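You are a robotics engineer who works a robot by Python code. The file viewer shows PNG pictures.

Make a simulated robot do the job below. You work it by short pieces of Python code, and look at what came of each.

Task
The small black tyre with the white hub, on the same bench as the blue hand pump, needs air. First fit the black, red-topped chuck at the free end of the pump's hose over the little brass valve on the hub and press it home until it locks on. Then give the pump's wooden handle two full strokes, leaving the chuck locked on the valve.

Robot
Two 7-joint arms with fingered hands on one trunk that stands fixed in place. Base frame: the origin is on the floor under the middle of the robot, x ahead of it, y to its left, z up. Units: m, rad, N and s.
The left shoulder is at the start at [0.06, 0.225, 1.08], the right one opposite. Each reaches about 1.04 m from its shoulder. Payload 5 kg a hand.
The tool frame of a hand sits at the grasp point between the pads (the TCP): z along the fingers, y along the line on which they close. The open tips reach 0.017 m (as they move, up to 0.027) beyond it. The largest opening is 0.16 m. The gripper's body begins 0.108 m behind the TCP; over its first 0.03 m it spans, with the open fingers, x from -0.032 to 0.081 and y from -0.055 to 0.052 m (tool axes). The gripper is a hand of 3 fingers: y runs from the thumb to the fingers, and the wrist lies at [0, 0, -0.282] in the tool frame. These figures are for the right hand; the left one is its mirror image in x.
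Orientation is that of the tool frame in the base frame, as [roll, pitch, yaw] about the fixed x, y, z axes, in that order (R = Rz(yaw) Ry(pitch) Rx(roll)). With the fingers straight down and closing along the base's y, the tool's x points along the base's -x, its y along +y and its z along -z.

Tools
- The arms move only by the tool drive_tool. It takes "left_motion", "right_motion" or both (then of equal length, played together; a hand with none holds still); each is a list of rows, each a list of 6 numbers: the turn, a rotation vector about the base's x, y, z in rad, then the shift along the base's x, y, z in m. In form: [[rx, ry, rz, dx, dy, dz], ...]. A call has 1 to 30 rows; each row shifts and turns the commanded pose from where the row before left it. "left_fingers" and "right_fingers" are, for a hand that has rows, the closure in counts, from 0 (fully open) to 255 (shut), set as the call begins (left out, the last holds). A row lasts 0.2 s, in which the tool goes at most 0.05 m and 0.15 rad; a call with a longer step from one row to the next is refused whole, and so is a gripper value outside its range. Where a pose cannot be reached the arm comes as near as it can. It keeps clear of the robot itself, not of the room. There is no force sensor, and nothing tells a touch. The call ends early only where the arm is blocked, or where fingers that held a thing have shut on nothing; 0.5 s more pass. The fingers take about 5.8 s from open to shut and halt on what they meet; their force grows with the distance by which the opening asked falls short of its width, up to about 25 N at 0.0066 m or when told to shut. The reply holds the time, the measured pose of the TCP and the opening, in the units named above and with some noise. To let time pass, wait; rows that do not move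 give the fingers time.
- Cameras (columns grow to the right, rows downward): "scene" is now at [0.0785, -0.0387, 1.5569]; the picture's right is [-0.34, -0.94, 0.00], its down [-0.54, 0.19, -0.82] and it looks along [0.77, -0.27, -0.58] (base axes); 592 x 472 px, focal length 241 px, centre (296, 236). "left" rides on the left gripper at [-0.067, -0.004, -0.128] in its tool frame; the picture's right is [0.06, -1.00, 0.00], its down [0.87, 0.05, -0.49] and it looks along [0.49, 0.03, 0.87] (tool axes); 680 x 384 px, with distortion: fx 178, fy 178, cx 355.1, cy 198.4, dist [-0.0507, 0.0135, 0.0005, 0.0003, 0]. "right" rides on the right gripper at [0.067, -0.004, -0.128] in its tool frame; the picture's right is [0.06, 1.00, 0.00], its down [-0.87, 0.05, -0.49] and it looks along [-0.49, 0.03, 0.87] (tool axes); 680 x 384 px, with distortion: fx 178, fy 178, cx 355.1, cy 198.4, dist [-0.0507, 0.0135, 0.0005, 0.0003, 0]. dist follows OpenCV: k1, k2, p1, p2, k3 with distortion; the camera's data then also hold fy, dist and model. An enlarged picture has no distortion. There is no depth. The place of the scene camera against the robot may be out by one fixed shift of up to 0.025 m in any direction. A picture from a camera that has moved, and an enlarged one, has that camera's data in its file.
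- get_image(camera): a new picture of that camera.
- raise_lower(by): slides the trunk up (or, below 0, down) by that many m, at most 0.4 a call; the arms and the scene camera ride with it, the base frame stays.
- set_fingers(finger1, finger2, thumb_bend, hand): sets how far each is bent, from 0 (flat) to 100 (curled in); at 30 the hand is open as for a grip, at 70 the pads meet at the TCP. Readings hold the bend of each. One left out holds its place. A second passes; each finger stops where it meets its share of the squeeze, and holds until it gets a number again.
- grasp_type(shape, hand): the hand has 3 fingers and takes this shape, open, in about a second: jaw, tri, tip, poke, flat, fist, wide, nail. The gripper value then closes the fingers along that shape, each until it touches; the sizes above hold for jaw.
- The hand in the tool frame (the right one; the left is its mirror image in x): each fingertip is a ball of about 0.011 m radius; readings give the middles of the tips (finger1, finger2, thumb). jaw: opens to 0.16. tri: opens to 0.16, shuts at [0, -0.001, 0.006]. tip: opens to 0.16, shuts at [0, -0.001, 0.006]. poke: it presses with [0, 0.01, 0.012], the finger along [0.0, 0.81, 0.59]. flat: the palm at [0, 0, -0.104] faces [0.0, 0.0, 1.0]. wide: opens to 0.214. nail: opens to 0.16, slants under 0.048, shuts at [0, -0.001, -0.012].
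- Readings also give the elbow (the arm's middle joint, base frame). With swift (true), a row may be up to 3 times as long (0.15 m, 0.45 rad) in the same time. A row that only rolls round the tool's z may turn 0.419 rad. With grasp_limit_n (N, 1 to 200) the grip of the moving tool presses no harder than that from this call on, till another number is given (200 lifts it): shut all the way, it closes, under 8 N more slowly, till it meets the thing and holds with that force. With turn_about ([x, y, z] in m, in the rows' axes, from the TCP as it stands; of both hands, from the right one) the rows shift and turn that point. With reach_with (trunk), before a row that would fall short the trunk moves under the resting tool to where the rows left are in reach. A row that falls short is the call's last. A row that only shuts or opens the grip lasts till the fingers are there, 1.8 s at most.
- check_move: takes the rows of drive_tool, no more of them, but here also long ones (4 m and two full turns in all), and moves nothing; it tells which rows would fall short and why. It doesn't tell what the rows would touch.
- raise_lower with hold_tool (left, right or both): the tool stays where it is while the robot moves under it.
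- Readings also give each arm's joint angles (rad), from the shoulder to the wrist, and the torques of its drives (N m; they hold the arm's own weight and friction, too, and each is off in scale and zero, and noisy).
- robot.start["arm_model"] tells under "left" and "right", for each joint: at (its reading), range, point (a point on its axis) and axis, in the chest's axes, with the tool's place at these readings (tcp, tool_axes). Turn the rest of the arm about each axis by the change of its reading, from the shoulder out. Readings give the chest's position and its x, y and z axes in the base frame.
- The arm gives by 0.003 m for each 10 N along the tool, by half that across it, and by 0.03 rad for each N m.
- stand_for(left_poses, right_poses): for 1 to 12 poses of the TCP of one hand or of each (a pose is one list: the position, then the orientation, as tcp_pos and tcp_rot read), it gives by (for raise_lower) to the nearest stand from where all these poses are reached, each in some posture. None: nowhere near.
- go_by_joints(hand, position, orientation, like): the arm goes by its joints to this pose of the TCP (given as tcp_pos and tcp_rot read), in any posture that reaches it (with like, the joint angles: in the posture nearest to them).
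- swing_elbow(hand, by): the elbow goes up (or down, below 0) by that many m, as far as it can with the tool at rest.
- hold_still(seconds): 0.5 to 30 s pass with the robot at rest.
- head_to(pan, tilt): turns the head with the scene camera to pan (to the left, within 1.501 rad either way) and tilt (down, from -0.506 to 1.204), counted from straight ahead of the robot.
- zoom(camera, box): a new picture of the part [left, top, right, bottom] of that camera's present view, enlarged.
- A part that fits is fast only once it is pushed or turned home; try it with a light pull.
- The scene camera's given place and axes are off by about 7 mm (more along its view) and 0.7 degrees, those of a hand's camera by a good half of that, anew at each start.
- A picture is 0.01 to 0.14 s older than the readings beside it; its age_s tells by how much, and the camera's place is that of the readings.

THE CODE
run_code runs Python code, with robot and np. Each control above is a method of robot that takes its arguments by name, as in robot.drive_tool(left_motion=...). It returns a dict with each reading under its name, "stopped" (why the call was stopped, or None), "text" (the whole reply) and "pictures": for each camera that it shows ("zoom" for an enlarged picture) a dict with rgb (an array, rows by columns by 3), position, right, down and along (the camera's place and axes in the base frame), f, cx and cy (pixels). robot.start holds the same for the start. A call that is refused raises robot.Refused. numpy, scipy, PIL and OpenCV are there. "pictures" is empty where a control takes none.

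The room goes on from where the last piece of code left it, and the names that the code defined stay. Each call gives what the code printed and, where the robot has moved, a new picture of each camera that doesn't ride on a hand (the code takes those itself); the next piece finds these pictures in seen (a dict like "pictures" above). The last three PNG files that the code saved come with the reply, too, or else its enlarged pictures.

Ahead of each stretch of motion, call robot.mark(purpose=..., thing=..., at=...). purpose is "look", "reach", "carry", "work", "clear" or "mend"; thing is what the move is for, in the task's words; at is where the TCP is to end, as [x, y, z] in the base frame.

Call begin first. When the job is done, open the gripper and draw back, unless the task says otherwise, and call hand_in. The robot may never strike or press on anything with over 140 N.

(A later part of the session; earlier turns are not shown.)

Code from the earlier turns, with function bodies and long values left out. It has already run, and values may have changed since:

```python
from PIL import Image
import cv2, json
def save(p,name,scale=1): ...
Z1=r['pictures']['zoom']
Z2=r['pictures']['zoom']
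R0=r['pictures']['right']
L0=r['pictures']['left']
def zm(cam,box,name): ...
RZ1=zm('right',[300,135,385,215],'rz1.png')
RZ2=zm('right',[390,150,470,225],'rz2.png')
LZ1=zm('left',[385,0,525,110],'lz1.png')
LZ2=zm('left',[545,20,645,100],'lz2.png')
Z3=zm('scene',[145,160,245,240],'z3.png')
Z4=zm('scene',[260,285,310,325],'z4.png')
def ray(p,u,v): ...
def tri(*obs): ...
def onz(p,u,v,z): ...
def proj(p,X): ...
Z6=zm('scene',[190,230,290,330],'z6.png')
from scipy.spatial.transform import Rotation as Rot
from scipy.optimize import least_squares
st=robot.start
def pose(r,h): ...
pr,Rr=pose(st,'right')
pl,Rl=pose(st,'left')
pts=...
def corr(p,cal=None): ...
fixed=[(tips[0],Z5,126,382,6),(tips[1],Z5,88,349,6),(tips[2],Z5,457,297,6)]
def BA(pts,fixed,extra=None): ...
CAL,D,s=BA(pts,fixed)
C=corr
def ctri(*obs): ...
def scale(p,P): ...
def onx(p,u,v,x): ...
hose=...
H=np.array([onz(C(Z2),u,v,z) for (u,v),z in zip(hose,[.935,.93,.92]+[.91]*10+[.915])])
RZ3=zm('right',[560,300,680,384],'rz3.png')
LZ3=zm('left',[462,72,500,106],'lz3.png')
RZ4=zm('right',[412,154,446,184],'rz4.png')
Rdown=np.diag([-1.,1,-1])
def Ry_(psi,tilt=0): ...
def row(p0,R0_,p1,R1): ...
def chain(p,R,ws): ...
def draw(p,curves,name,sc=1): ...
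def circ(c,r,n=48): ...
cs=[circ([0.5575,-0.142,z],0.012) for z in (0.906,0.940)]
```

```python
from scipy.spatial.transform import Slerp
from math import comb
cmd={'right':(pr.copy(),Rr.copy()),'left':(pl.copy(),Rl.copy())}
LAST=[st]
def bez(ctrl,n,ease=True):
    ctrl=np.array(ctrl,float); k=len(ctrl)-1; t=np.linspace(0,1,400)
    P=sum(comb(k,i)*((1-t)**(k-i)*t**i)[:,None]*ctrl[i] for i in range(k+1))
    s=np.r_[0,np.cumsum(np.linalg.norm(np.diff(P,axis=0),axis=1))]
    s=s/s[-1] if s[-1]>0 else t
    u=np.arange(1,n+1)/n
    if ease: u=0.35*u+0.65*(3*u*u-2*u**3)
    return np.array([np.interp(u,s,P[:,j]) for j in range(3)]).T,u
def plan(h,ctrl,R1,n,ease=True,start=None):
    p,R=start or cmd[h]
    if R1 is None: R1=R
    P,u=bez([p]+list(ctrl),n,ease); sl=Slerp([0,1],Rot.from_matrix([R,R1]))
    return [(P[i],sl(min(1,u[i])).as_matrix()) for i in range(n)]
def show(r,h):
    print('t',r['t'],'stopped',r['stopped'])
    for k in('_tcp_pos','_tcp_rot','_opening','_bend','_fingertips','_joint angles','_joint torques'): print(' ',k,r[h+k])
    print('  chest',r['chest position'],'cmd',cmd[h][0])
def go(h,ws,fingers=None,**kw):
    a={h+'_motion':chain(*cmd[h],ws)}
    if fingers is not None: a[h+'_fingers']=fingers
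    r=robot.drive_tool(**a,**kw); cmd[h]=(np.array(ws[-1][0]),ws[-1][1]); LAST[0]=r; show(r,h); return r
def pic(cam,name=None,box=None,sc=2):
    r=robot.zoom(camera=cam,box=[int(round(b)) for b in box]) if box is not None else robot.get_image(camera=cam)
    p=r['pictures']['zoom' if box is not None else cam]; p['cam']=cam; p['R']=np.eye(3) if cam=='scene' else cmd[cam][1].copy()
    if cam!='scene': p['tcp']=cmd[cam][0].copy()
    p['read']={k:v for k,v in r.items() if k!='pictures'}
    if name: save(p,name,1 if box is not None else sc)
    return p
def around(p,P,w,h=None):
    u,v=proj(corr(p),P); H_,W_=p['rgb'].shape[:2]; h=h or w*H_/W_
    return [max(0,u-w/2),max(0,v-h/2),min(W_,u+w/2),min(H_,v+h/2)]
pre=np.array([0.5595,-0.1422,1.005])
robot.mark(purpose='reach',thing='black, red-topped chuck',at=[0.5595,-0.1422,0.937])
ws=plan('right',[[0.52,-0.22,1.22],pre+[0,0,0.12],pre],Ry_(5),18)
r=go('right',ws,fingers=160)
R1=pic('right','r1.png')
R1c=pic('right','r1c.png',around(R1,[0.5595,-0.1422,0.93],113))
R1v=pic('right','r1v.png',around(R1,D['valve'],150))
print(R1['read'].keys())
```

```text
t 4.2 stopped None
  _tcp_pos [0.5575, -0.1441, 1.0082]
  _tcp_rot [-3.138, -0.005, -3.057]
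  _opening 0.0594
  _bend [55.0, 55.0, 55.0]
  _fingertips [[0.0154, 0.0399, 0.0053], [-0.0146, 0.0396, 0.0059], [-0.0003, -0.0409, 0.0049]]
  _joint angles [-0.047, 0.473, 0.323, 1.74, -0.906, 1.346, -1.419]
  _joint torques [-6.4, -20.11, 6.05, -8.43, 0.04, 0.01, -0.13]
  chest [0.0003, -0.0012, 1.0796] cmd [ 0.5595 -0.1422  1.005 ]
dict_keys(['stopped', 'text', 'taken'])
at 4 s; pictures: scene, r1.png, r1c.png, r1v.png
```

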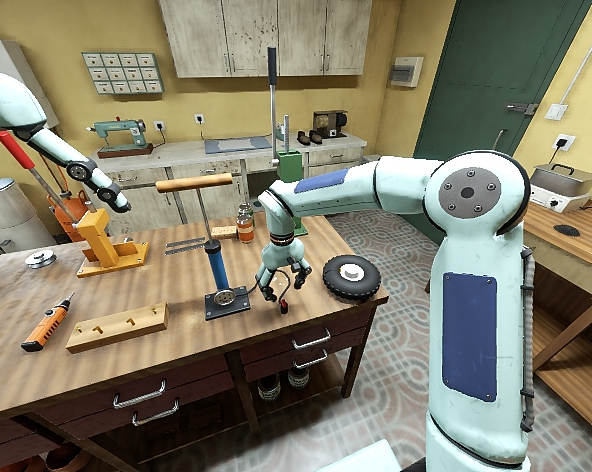

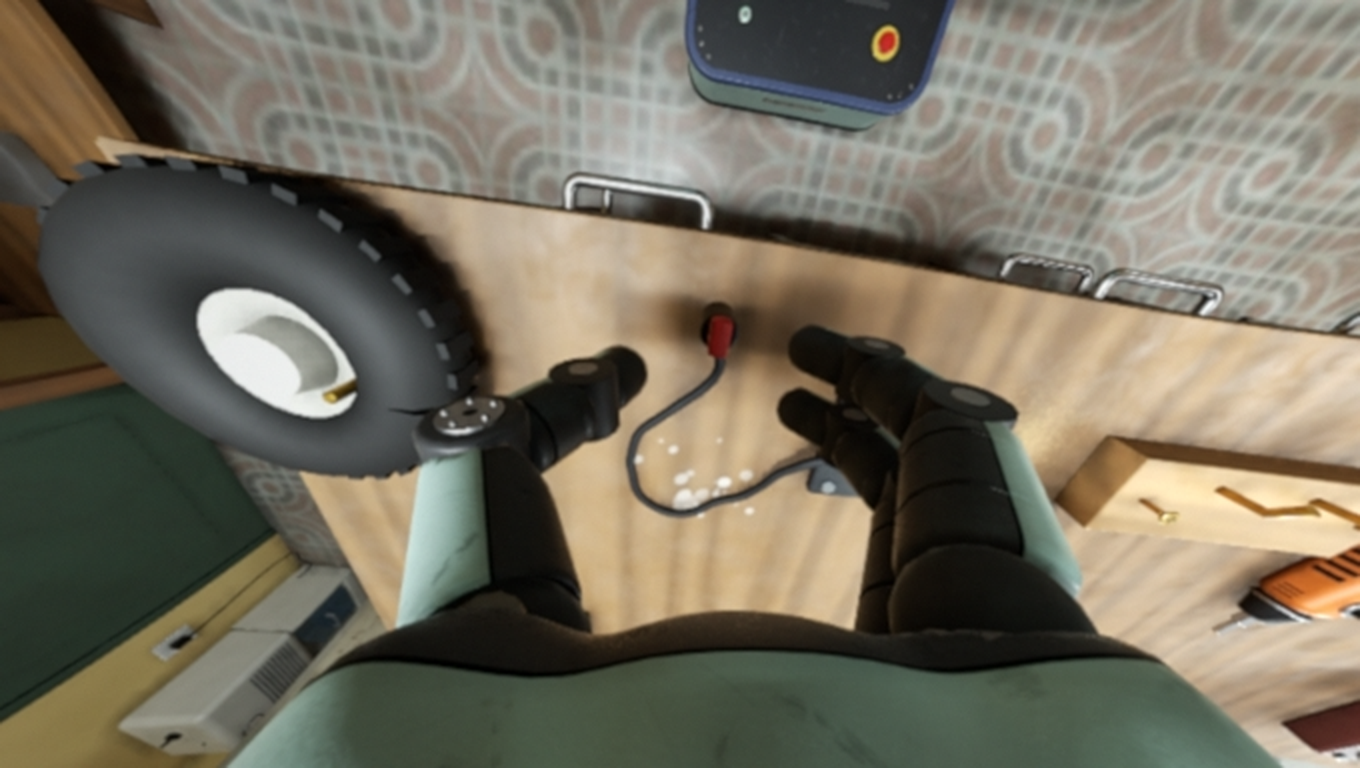

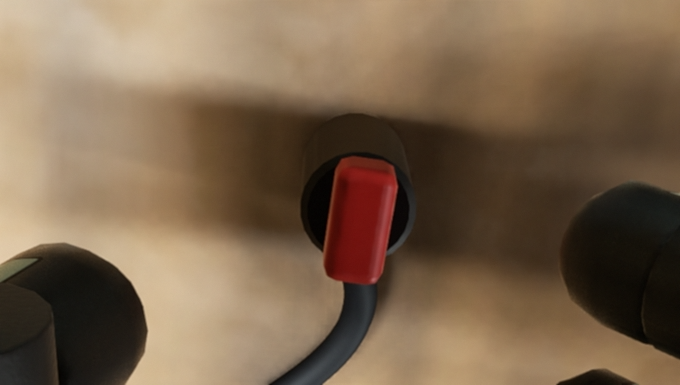

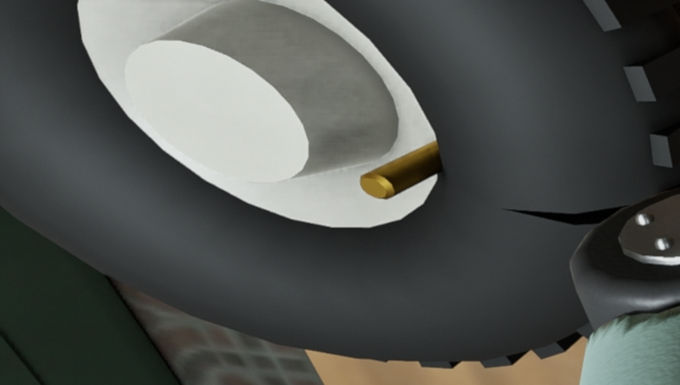

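```python
def camR(p): return np.array([p['right'],p['down'],p['along']]).T
TC={'right':(Rr.T@(R0['position']-pr),Rr.T@camR(R0)),'left':(Rl.T@(L0['position']-pl),Rl.T@camR(L0))}
print(TC)
def tool_of(p):
    t,Q=TC[p['cam']]; R=camR(p)@Q.T; return p['position']-R@t,Rot.from_matrix(R).as_euler('xyz')
print(tool_of(R1),tool_of(R1c),tool_of(R1v), R1['read'])
R1s=pic('right','r1s.png',[305,205,435,278])
print(tool_of(R1s))
print(r['text'])
for k in('valve','crack','hub'): print(k,proj(C(R1v),D[k]))
print(proj(C(R1c),D['red']))
for k in('s1','s2','s3','s4','s5'): print(k,proj(C(R1s),D[k]))
S1=pic('scene','s1.png',[240,240,340,320])
```

```text
{'right': (array([ 0.0683, -0.0043, -0.1297]), array([[ 0.061 , -0.8693, -0.4906],
       [ 0.9981,  0.0533,  0.0298],
       [ 0.0003, -0.4916,  0.8708]])), 'left': (array([-0.0669, -0.0047, -0.1258]), array([[ 0.063 ,  0.8694,  0.49  ],
       [-0.9981,  0.0541,  0.0325],
       [ 0.0018, -0.491 ,  0.8711]]))}
(array([ 0.5585, -0.1436,  1.0061]), array([-3.1401, -0.0047, -3.0569])) (array([ 0.5585, -0.1436,  1.0061]), array([-3.1401, -0.0047, -3.0569])) (array([ 0.5585, -0.1436,  1.0061]), array([-3.1401, -0.0047, -3.0569])) {'stopped': None, 'text': 'taken', 'taken': ''}
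(array([ 0.5585, -0.1436,  1.0061]), array([-3.1401, -0.0047, -3.0569]))
t: 4.2
left_tcp_pos: [0.49, 0.2252, 1.3714]
left_tcp_rot: [3.142, 0.001, 3.142]
left_opening: 0.1599
left_shape: jaw
left_bend: [30.0, 30.0, 30.0]
left_fingertips: [[-0.0152, 0.0909, 0.0053], [0.0142, 0.0912, 0.0061], [0.0001, -0.0919, 0.0055]]
left_joint angles: [-0.642, 0.321, -0.356, 0.878, -1.517, 2.827, 0.496]
left_joint torques: [-5.62, -15.09, 2.43, -6.32, -0.06, -0.15, 0.04]
left_elbow: [0.1951, 0.2718, 1.4573]
right_tcp_pos: [0.5575, -0.1441, 1.0082]
right_tcp_rot: [-3.138, -0.005, -3.057]
right_opening: 0.0594
right_shape: jaw
right_bend: [55.0, 55.0, 55.0]
right_fingertips: [[0.0154, 0.0399, 0.0053], [-0.0146, 0.0396, 0.0059], [-0.0003, -0.0409, 0.0049]]
right_joint angles: [-0.047, 0.473, 0.323, 1.74, -0.906, 1.346, -1.419]
right_joint torques: [-6.4, -20.11, 6.05, -8.43, 0.04, 0.01, -0.13]
right_elbow: [0.2732, -0.3217, 1.4075]
right joints allow a turn about the tool's z of: [6.283, -1.745]
trunk travel left (down, up): [-0.468, 0.122]
chest position: [0.0003, -0.0012, 1.0796]
chest axes: [[1.0, 0.0, -0.0001], [0.0, 1.0, 0.0], [0.0001, 0.0, 1.0]]
head pan, tilt: [-0.342, 0.614]
valve [330.2895 194.0145]
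crack [465.9025 217.6118]
hub [159.5189 119.8926]
[339.6743 228.2369]
s1 [273.2544  82.0753]
s2 [151.5268 107.6167]
s3 [120.097   83.8538]
s4 [353.218  268.7326]
s5 [343.6652 175.1764]
at 4 s; pictures: r1s.png, s1.png
```

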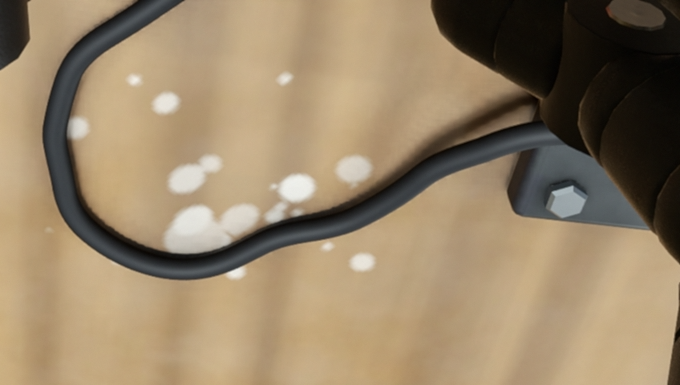

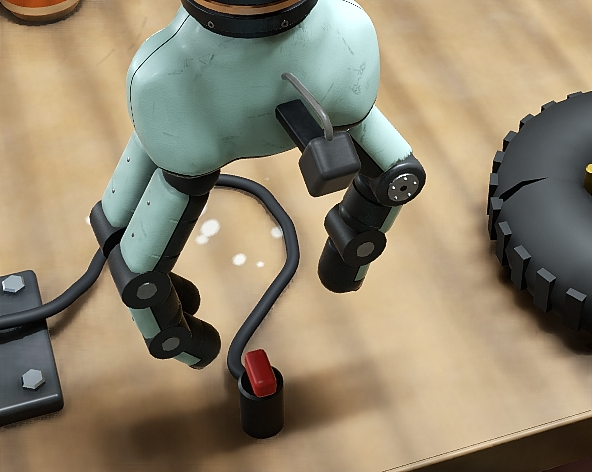

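```python
L1=pic('left'); print(L1['position'],L0['position'])
R1f=pic('right','r1f.png',[280,145,440,235])
save(R1f,'r1f.png',2)
pts['valve'].append((R1v,377,186)); pts['crack'].append((R1v,502,209)); pts['hub'].append((R1v,220,113)); pts['red'].append((R1c,359,226))
pts['s1'].append((R1s,285,78)); pts['s2'].append((R1s,165.5,103)); pts['s3'].append((R1s,134.5,79.5)); pts['s4'].append((R1s,362,262.5)); pts['s5'].append((R1s,353,168))
pts['b4']=[(Z6,306,273),(R1s,567,201)]
pts['corner'].append((R1,96/2,139/2)); pts['sc1'].append((R1,1168/2,517/2)); pts['bd1'].append((R1,1083/2,528/2)); pts['bd2'].append((R1,1147/2,456/2))
CAL,D,s=BA(pts,fixed)
print(CAL)
for k in D: print(k,D[k],[np.round(proj(corr(p),D[k])-[u,v],1).tolist() for p,u,v in pts[k]])
for P,p,u,v,_ in fixed: print(proj(corr(p),P))
p1,e1=tool_of(R1); Rt=Rot.from_euler('xyz',e1).as_matrix()
for t in [[0.015, 0.0399, 0.006], [-0.015, 0.0399, 0.006], [0, -0.0409, 0.005]]: print(proj(C(R1f),p1+Rt@t)*2,proj(C(S1),p1+Rt@t))
```

```text
[0.5569 0.2206 1.4974] [0.5567 0.2206 1.4975]
cost 15.614744441748712 156
{'scene': array([ 0.0074,  0.0186, -0.0127,  0.0017,  0.0046,  0.018 ]), 'right': array([-0.0003, -0.0032, -0.0052, -0.0058,  0.0045,  0.0022]), 'left': array([-0.0007,  0.0005, -0.0058,  0.0023, -0.0068,  0.0001])}
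valve [ 0.6188 -0.3608  0.9675] [[-0.3, 0.9], [-0.1, -0.4], [0.4, 0.1], [0.1, 0.2]]
crack [ 0.6247 -0.335   0.9633] [[0.4, -1.3], [-0.3, -1.6], [1.0, 0.6], [0.6, 0.2]]
hub [ 0.6081 -0.4032  0.9585] [[0.2, 3.5], [-0.2, 0.0], [-1.0, -0.3], [-0.4, 0.6]]
red [ 0.5611 -0.1402  0.9433] [[1.1, 3.5], [-0.1, 1.7], [-0.1, 0.9], [-0.1, 0.5]]
corner [ 0.5101 -0.4995  0.8979] [[-0.8, 0.2], [0.7, 0.9], [-0.2, -0.1]]
s1 [ 0.6638 -0.1229  0.899 ] [[-0.8, 0.6], [1.0, -0.8], [0.3, -0.7], [-0.3, -0.5]]
s2 [ 0.679  -0.1602  0.8993] [[-0.3, -0.2], [0.0, 0.2], [-0.2, -0.3], [-0.2, -0.7]]
s3 [ 0.671  -0.171   0.8992] [[-0.6, 0.2], [-0.0, 0.1], [0.1, -0.3], [-0.0, -0.7]]
s4 [ 0.7419 -0.0819  0.8991] [[-0.9, -0.9], [-0.1, 0.3], [-0.1, -0.6]]
s5 [ 0.6983 -0.0937  0.899 ] [[-0.3, -0.0], [-0.2, -0.3], [0.0, 0.1]]
b1 [ 0.6162 -0.0269  0.9153] [[0.7, -0.8], [-0.4, 0.1]]
b2 [0.6157 0.0856 0.9161] [[0.5, -0.5], [-0.3, 0.1]]
b3 [0.6885 0.0857 0.9154] [[0.4, -0.4], [-0.2, 0.1]]
rodbase [0.6485 0.0302 1.149 ] [[-0.4, 0.5], [0.1, -0.0]]
sc1 [0.6512 0.2341 0.9532] [[-0.3, -0.2], [0.1, 0.1], [-0.1, -0.0]]
sc2 [0.6526 0.4253 0.951 ] [[0.1, 0.6], [0.2, -0.2], [0.2, 0.3]]
bd1 [0.6905 0.2097 0.9326] [[0.4, -1.0], [-0.2, -0.1], [0.1, -0.5]]
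bd2 [0.6109 0.2094 0.9306] [[-0.2, -0.3], [0.1, 0.4], [0.6, 1.2], [-0.2, -0.2]]
bd3 [0.613  0.4494 0.9292] [[0.2, 0.8], [0.1, -0.1], [0.2, 0.9]]
b4 [ 0.6862 -0.0269  0.9178] [[0.0, 0.1], [0.0, 0.1]]
[126.1059 376.76  ]
[ 89.6274 343.5735]
[456.7772 295.6212]
[1067.5235  255.8754] [198.6341 342.4369]
[1013.5354  510.0026] [178.9191 299.0837]
[268.1715 353.9424] [339.1175 269.8233]
at 4 s; pictures: r1f.png
```

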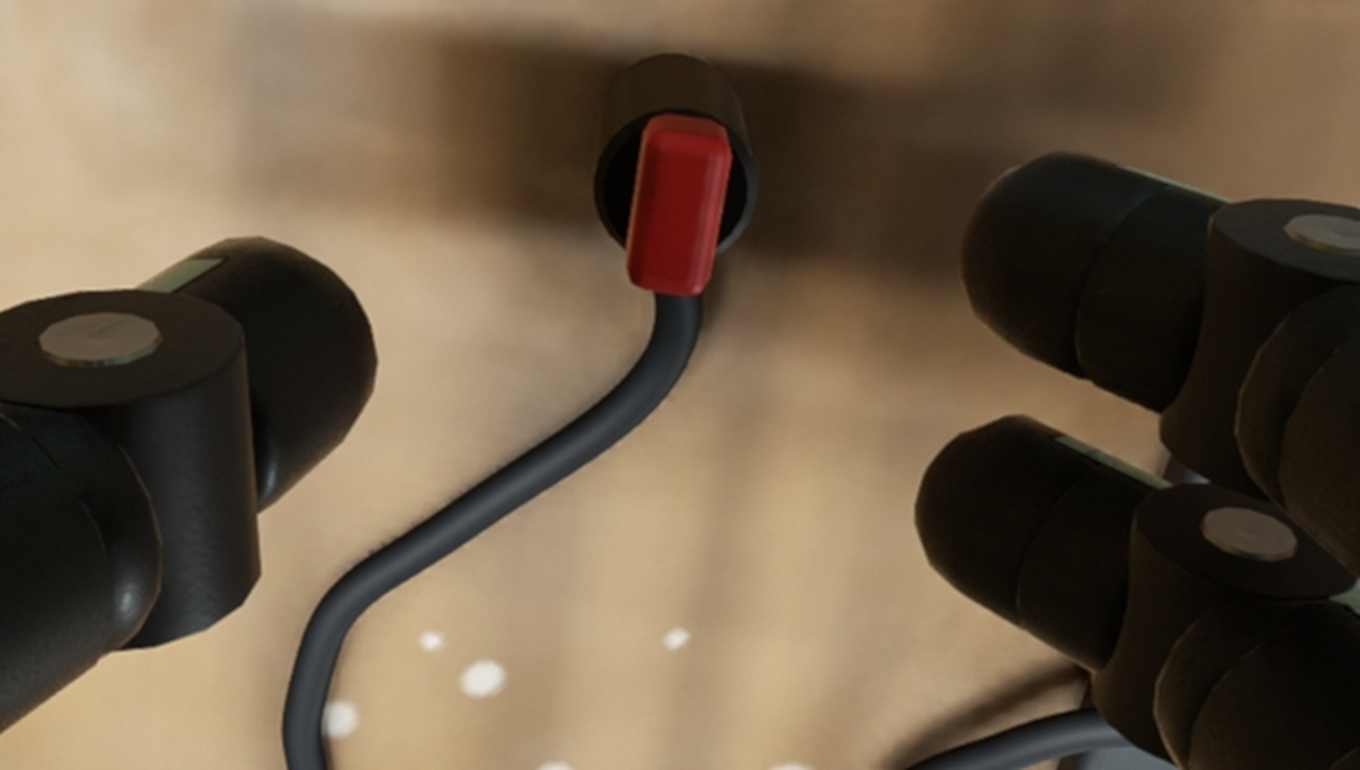

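```python
T1=[p1+Rt@t for t in [[0.015, 0.0399, 0.006], [-0.015, 0.0399, 0.006], [0, -0.0409, 0.005]]]
fixed+=[(T1[0],R1f,1068/2,260/2,3),(T1[1],R1f,1013/2,515/2,3),(T1[2],R1f,266/2,350/2,3),(T1[0],S1,199,345,4),(T1[2],S1,340,272,4)]
CAL,D,s=BA(pts,fixed); print(CAL)
for k in('valve','red','s1','hub','rodbase'): print(k,D[k])
cs=[circ([0.5612,-0.1401,z],0.0115) for z in (0.8995,0.9335)]
draw(Z4,cs,'a.png');draw(R1c,cs,'b.png',2);draw(LZ3,cs,'c.png');
```

```text
cost 16.53755059468734 166
{'scene': array([ 0.0076,  0.0177, -0.0126,  0.0019,  0.0051,  0.0197]), 'right': array([-0.0002, -0.0031, -0.0049, -0.0053,  0.0034,  0.0007]), 'left': array([-0.0005,  0.0005, -0.0059,  0.0021, -0.0065, -0.0011])}
valve [ 0.6191 -0.3606  0.9674]
red [ 0.5611 -0.1402  0.9432]
s1 [ 0.6638 -0.1227  0.8989]
hub [ 0.6085 -0.403   0.9584]
rodbase [0.6485 0.0303 1.1489]
at 4 s; pictures: a.png, b.png, c.png
```

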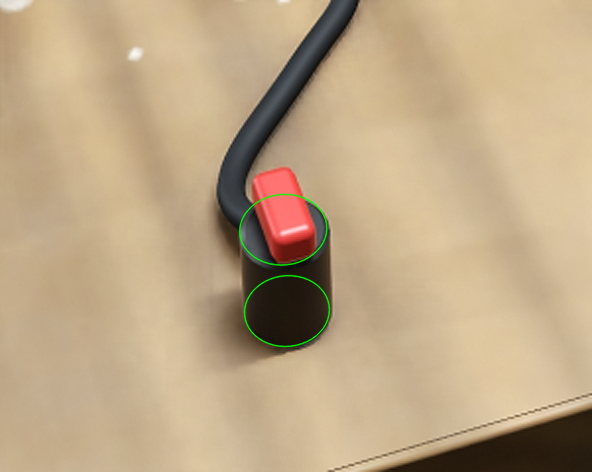

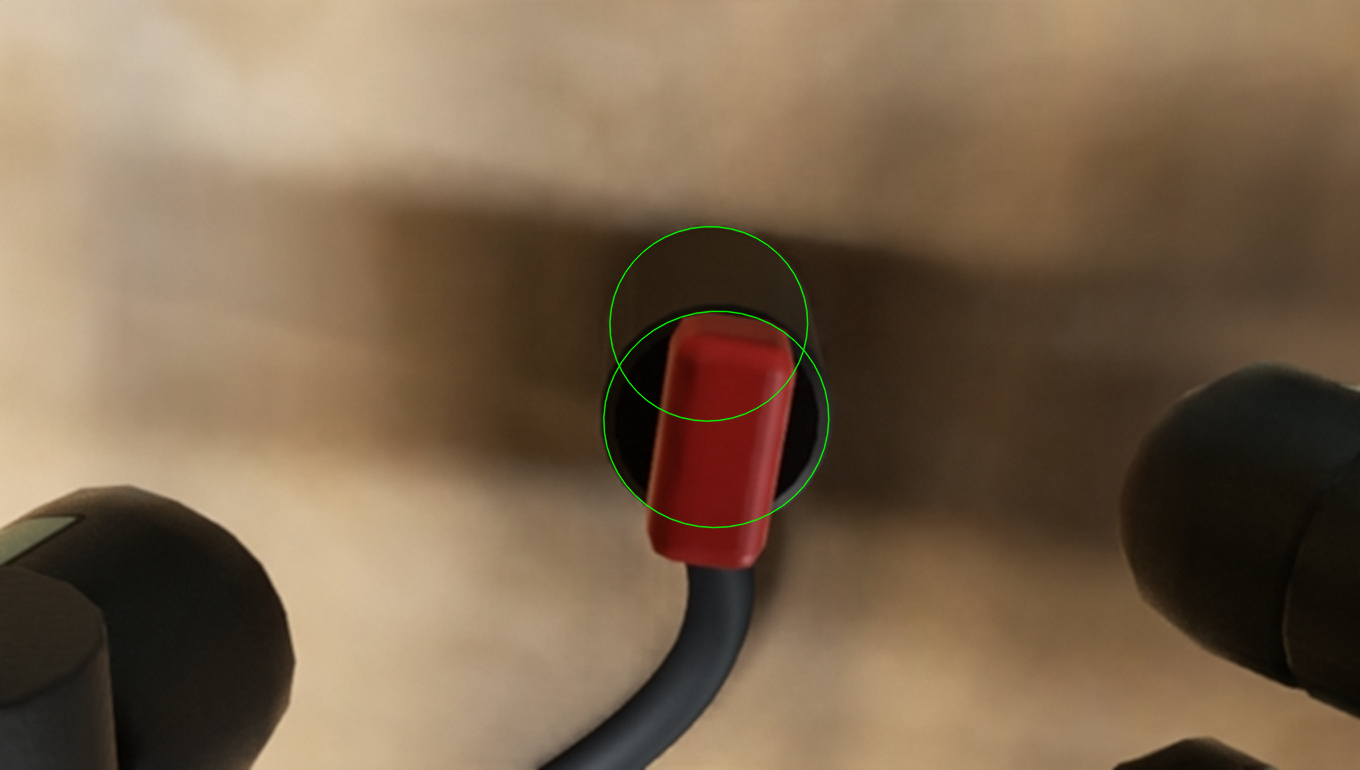

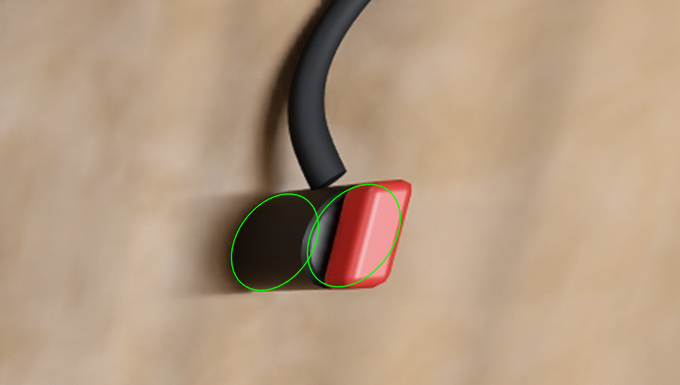

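```python
g=np.array([0.562,-0.1418,0.9298])
robot.mark(purpose='reach',thing='black, red-topped chuck',at=g.tolist())
r=go('right',plan('right',[g+[0,0,0.04],g],None,7),fingers=185)
R2=pic('right'); R2f=pic('right',None,[295,165,425,238]); print(tool_of(R2f))
cs=[circ([0.5612,-0.1401,z],0.012) for z in (0.8995,0.933)]
draw(R2f,cs,'r2f.png',2)
S2=pic('scene','s2.png',[250,275,320,331])
```

```text
t 6.0 stopped None
  _tcp_pos [0.5605, -0.1432, 0.93]
  _tcp_rot [-3.138, -0.005, -3.057]
  _opening 0.0431
  _bend [59.0, 59.0, 59.0]
  _fingertips [[0.0146, 0.0324, 0.0067], [-0.0152, 0.0317, 0.0067], [-0.0009, -0.0324, 0.0057]]
  _joint angles [-0.023, 0.565, 0.291, 1.819, -0.918, 1.148, -1.293]
  _joint torques [-7.12, -20.59, 6.33, -7.32, -0.01, -0.02, 0.05]
  chest [0.0003, -0.0012, 1.0796] cmd [ 0.562  -0.1418  0.9298]
(array([ 0.5607, -0.1425,  0.9293]), array([-3.1399, -0.0052, -3.0558]))
at 6 s; pictures: scene, r2f.png, s2.png
```

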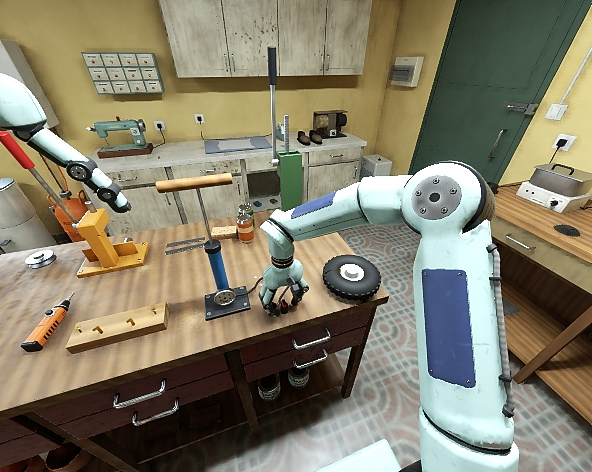

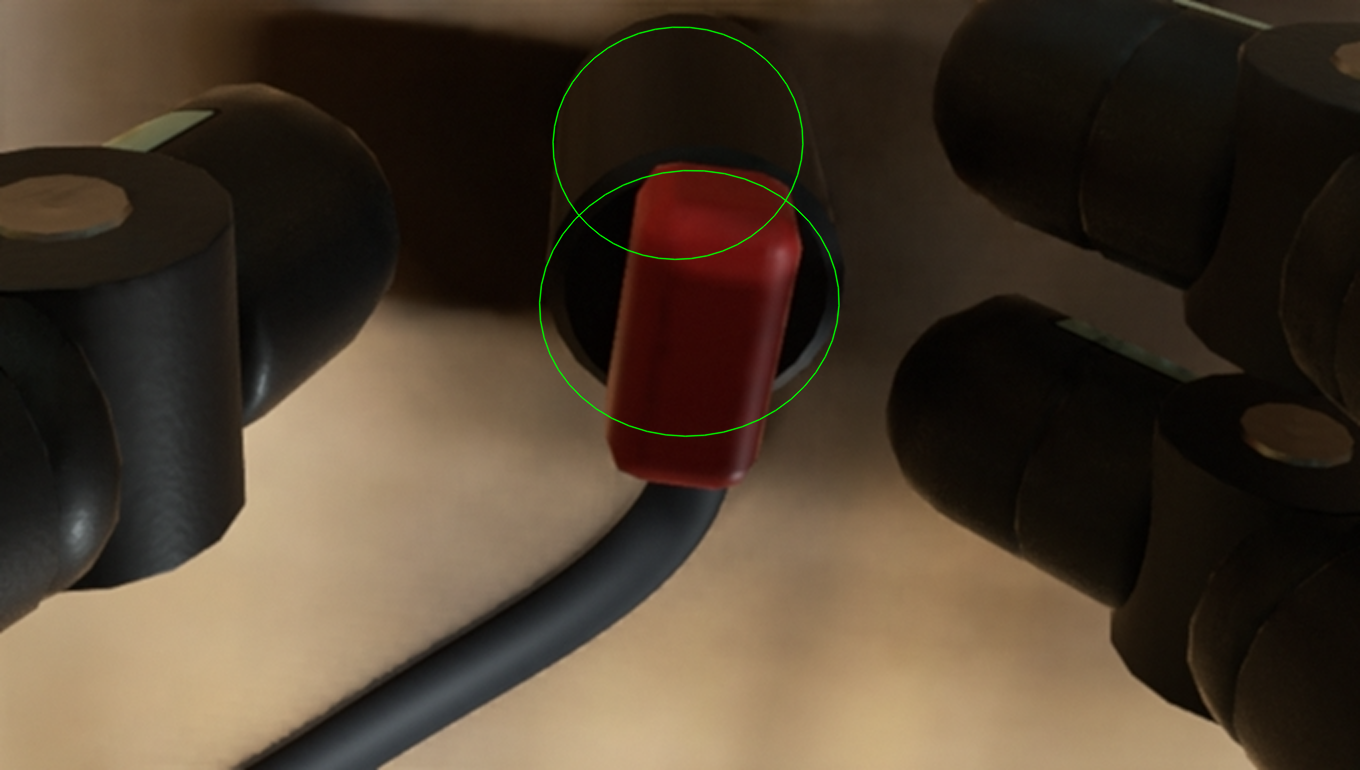

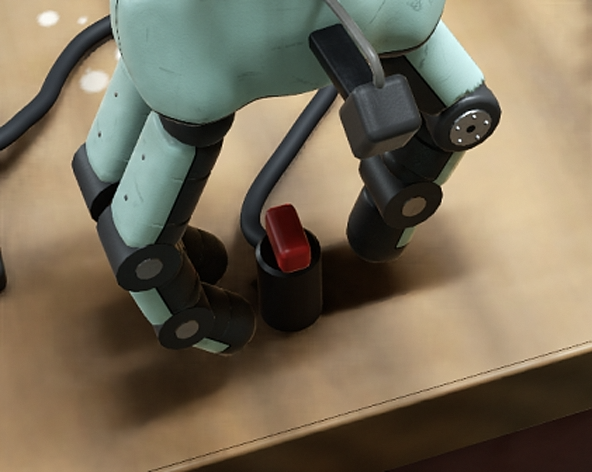

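```python
r=go('right',[cmd['right']],fingers=255)
R3=pic('right'); R3f=pic('right',None,[295,155,425,228]); print(tool_of(R3f))
def gam(p,g=0.55):
    q=dict(p); q['rgb']=(255*(p['rgb']/255.)**g).astype(np.uint8); return q
draw(gam(R3f),cs,'r3f.png',2)
S3=pic('scene','s3.png',[250,275,320,331])
```

```text
t 7.7 stopped None
  _tcp_pos [0.5606, -0.1432, 0.9295]
  _tcp_rot [-3.139, -0.004, -3.055]
  _opening 0.0144
  _bend [66.0, 68.0, 67.0]
  _fingertips [[0.0144, 0.0177, 0.0055], [-0.0151, 0.0158, 0.0055], [0.0001, -0.0175, 0.0042]]
  _joint angles [-0.023, 0.567, 0.29, 1.819, -0.918, 1.147, -1.293]
  _joint torques [-7.55, -20.84, 6.72, -7.53, -0.1, 0.11, -0.01]
  chest [0.0003, -0.0012, 1.0796] cmd [ 0.562  -0.1418  0.9298]
(array([ 0.5609, -0.1425,  0.9289]), array([-3.14  , -0.0045, -3.0556]))
at 8 s; pictures: scene, r3f.png, s3.png
```

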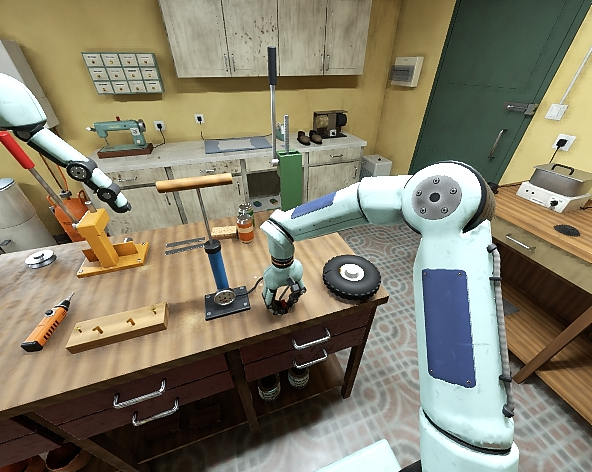

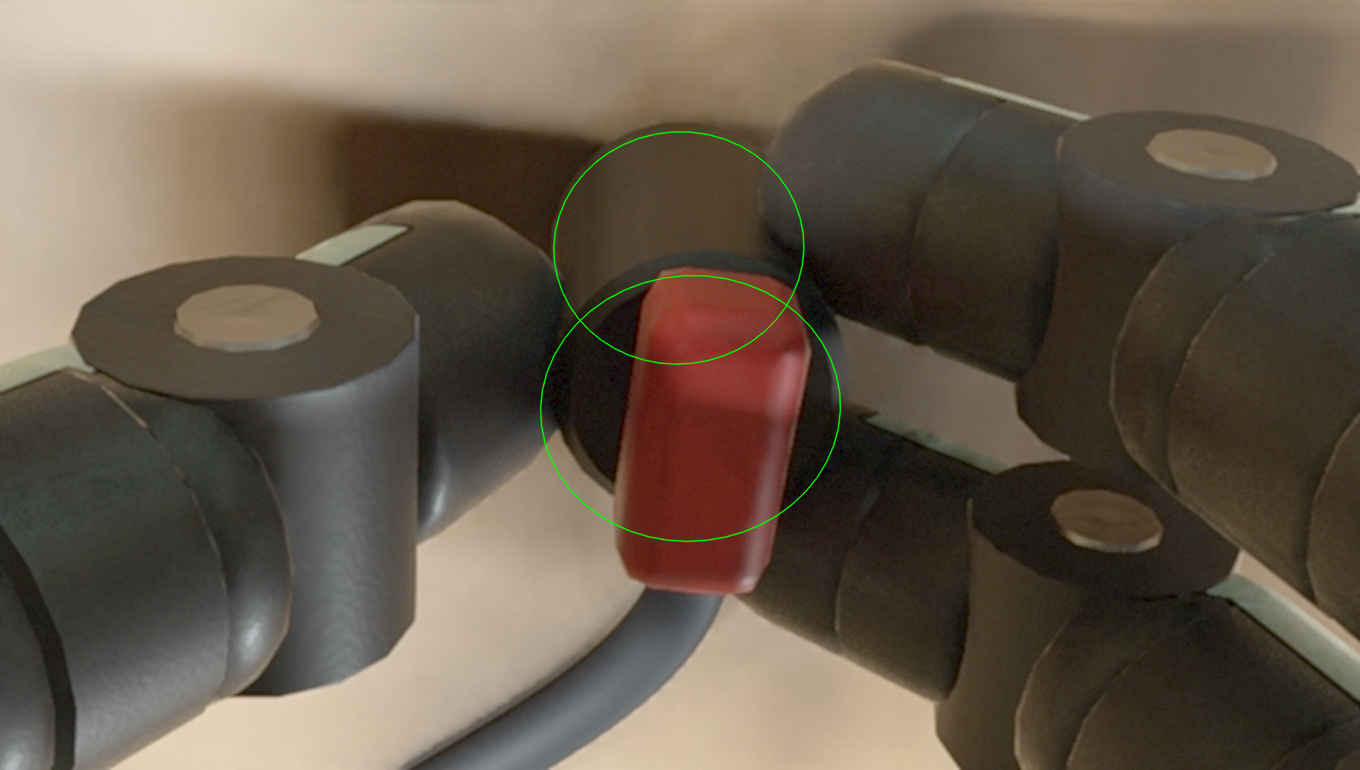

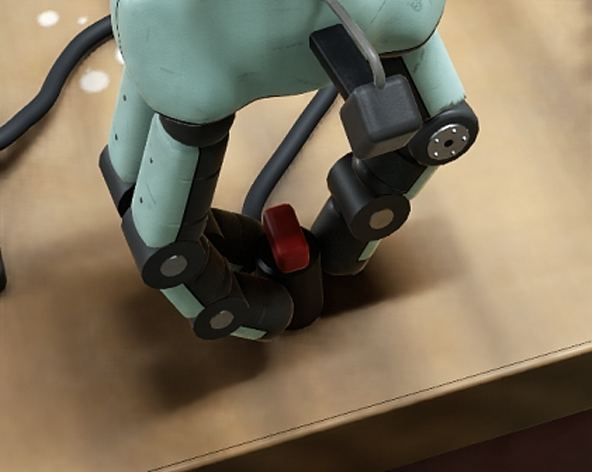

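```python
V=D['valve'].copy(); R50=Ry_(50)
cb=np.array([0.001,0.003,0.030])
over=V-R50@cb+np.array([0,0,0.028])+R50@np.array([-0.012,0,0])
print(over)
robot.mark(purpose='carry',thing='black, red-topped chuck',at=over.tolist())
p0=cmd['right'][0]
P,u=bez([p0,p0+[0,0,0.10],over+[-0.01,0.11,0.035],over],18)
ws=[(P[i],Ry_(5+45*np.clip((u[i]-0.08)/0.92,0,1))) for i in range(len(P))]
r=go('right',ws)
R4=pic('right'); R4f=pic('right',None,[295,135,435,235]); print(tool_of(R4f))
draw(gam(R4f,0.7),[circ(V,0.0038)],'r4f.png',2)
S4=pic('scene','s4.png',[305,225,385,289])
S4w=pic('scene','s4w.png',[200,190,400,350])
```

```text
[ 0.6298 -0.3526  1.0254]
t 11.8 stopped None
  _tcp_pos [0.6314, -0.353, 1.0282]
  _tcp_rot [3.137, 0.001, -2.274]
  _opening 0.0128
  _bend [66.0, 68.0, 67.0]
  _fingertips [[0.0144, 0.0177, 0.0055], [-0.0145, 0.015, 0.0063], [0.0009, -0.016, 0.0042]]
  _joint angles [0.297, 0.511, 0.339, 1.4, -0.984, 1.545, -2.733]
  _joint torques [-7.24, -23.11, 5.9, -8.56, -0.23, 0.01, 0.01]
  chest [0.0003, -0.0011, 1.0797] cmd [ 0.6298 -0.3526  1.0254]
(array([ 0.6307, -0.3523,  1.0254]), array([ 3.1376,  0.0011, -2.2707]))
at 12 s; pictures: scene, r4f.png, s4.png, s4w.png
```

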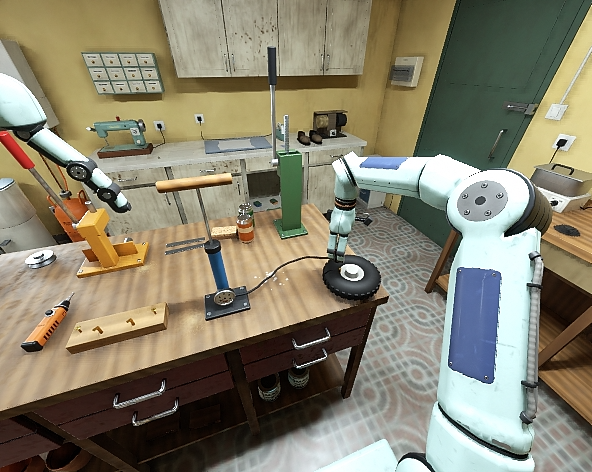

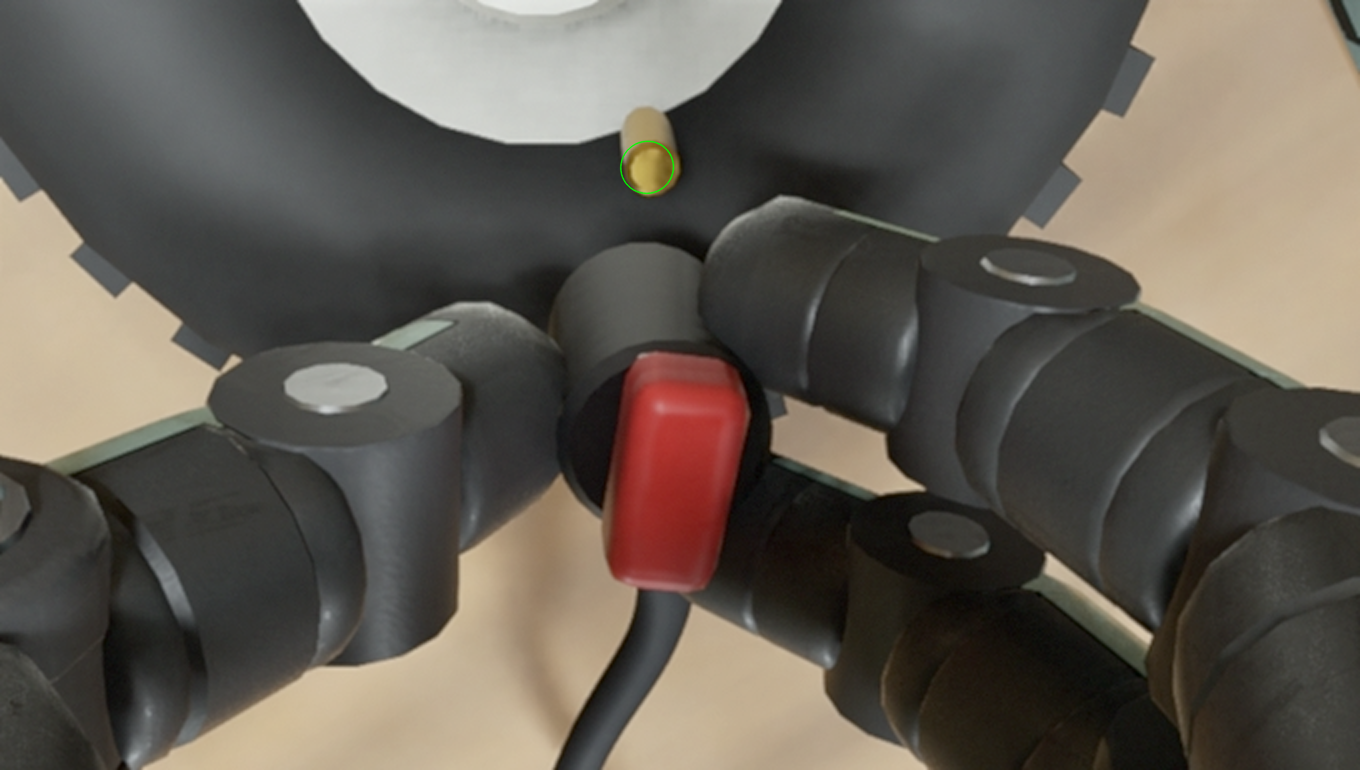

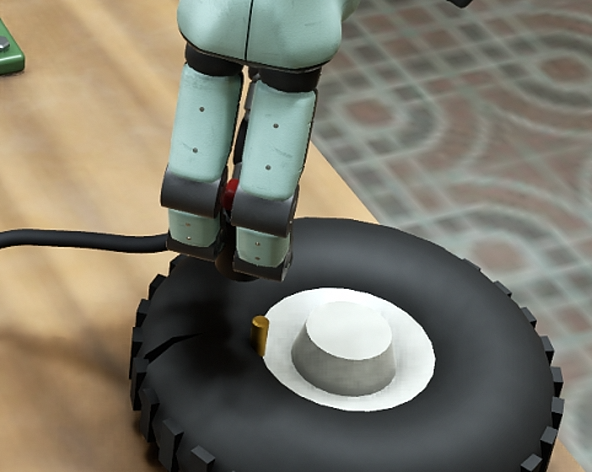

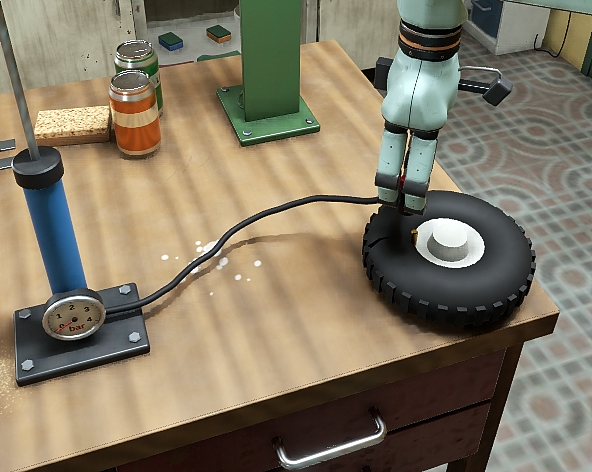

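```python
def toolRT(p):
    q,e=tool_of(p); return q,Rot.from_euler('xyz',e).as_matrix()
def on_tool_z(p,u,v,z):
    q,R=toolRT(p); o,d=ray(corr(p),u,v); o=R.T@(o-q); d=R.T@d; return o+d*(z-o[2])/d[2]
def fitc(p,uvs,z,r=None,sc=2):
    P=np.array([on_tool_z(p,u/sc,v/sc,z) for u,v in uvs])[:,:2]
    s=least_squares(lambda x:np.linalg.norm(P-x[:2],axis=1)-(r or x[2]),[0,0,0.012]); return s.x,np.abs(s.fun).max()
bot=[(552,315),(560,290),(580,265),(610,248),(640,242),(672,246),(700,260)]
top=[(557,430),(570,390),(600,360),(640,345),(680,343),(720,352),(760,388),(771,425),(575,490),(600,516)]
print(fitc(R4f,bot,0.029,0.012),fitc(R4f,bot,0.029)); print(fitc(R4f,top,-0.003,0.012),fitc(R4f,top,-0.003))
pts['valve'].append((R4f,651/2,168/2)); pts['valve'].append((S4,260,321))
CAL,D,s=BA(pts,fixed); print(CAL,D['valve'])
print(fitc(R4f,bot,0.029,0.012),fitc(R4f,top,-0.003,0.012))
q,R=toolRT(R4f); print('valve in tool',R.T@(D['valve']-q), on_tool_z(R4f,651/2,168/2,0.058))
R4g=pic('right',None,[320,140,410,215]); save(gam(R4g,0.7),'r4g.png',2)
def tcirc(p,c,r): 
    q,R=toolRT(p); return [q+R@x for x in circ(c,r)]
cb=np.r_[fitc(R4f,bot,0.029,0.012)[0][:2],0.029]; ct=np.r_[fitc(R4f,top,-0.003,0.012)[0][:2],-0.003]
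S4z=pic('scene',None,[318,243,360,277])
draw(gam(S4z),[tcirc(R4f,cb,0.012),tcirc(R4f,ct,0.012),circ(D['valve'],0.004)],'a.png',2)
L4=pic('left'); L4z=pic('left',None,around(L4,[0.625,-0.355,0.99],130))
draw(gam(L4z,0.7),[tcirc(R4f,cb,0.012),tcirc(R4f,ct,0.012),circ(D['valve'],0.004)],'b.png',2);
```

```text
(array([0.0006, 0.0028, 0.012 ]), np.float64(6.5748372325522e-05)) (array([0.0006, 0.0027, 0.0119]), np.float64(3.6581126344701134e-05))
(array([0.0008, 0.0042, 0.012 ]), np.float64(0.0003750245301263489)) (array([0.001 , 0.0041, 0.0118]), np.float64(0.00018637369039040293))
cost 16.728229342522752 170
{'scene': array([ 0.0079,  0.0181, -0.0124,  0.002 ,  0.0054,  0.0187]), 'right': array([-0.0001, -0.0032, -0.0051, -0.0057,  0.004 ,  0.0013]), 'left': array([-0.0006,  0.0003, -0.0058,  0.0021, -0.0064, -0.0004])} [ 0.6186 -0.3603  0.9679]
(array([0.0006, 0.0027, 0.012 ]), np.float64(6.138230888897214e-05)) (array([0.0009, 0.0042, 0.012 ]), np.float64(0.0003599731543954144))
valve in tool [0.014  0.0038 0.0575] [0.0139 0.0039 0.058 ]
at 12 s; pictures: r4g.png, a.png, b.png
```

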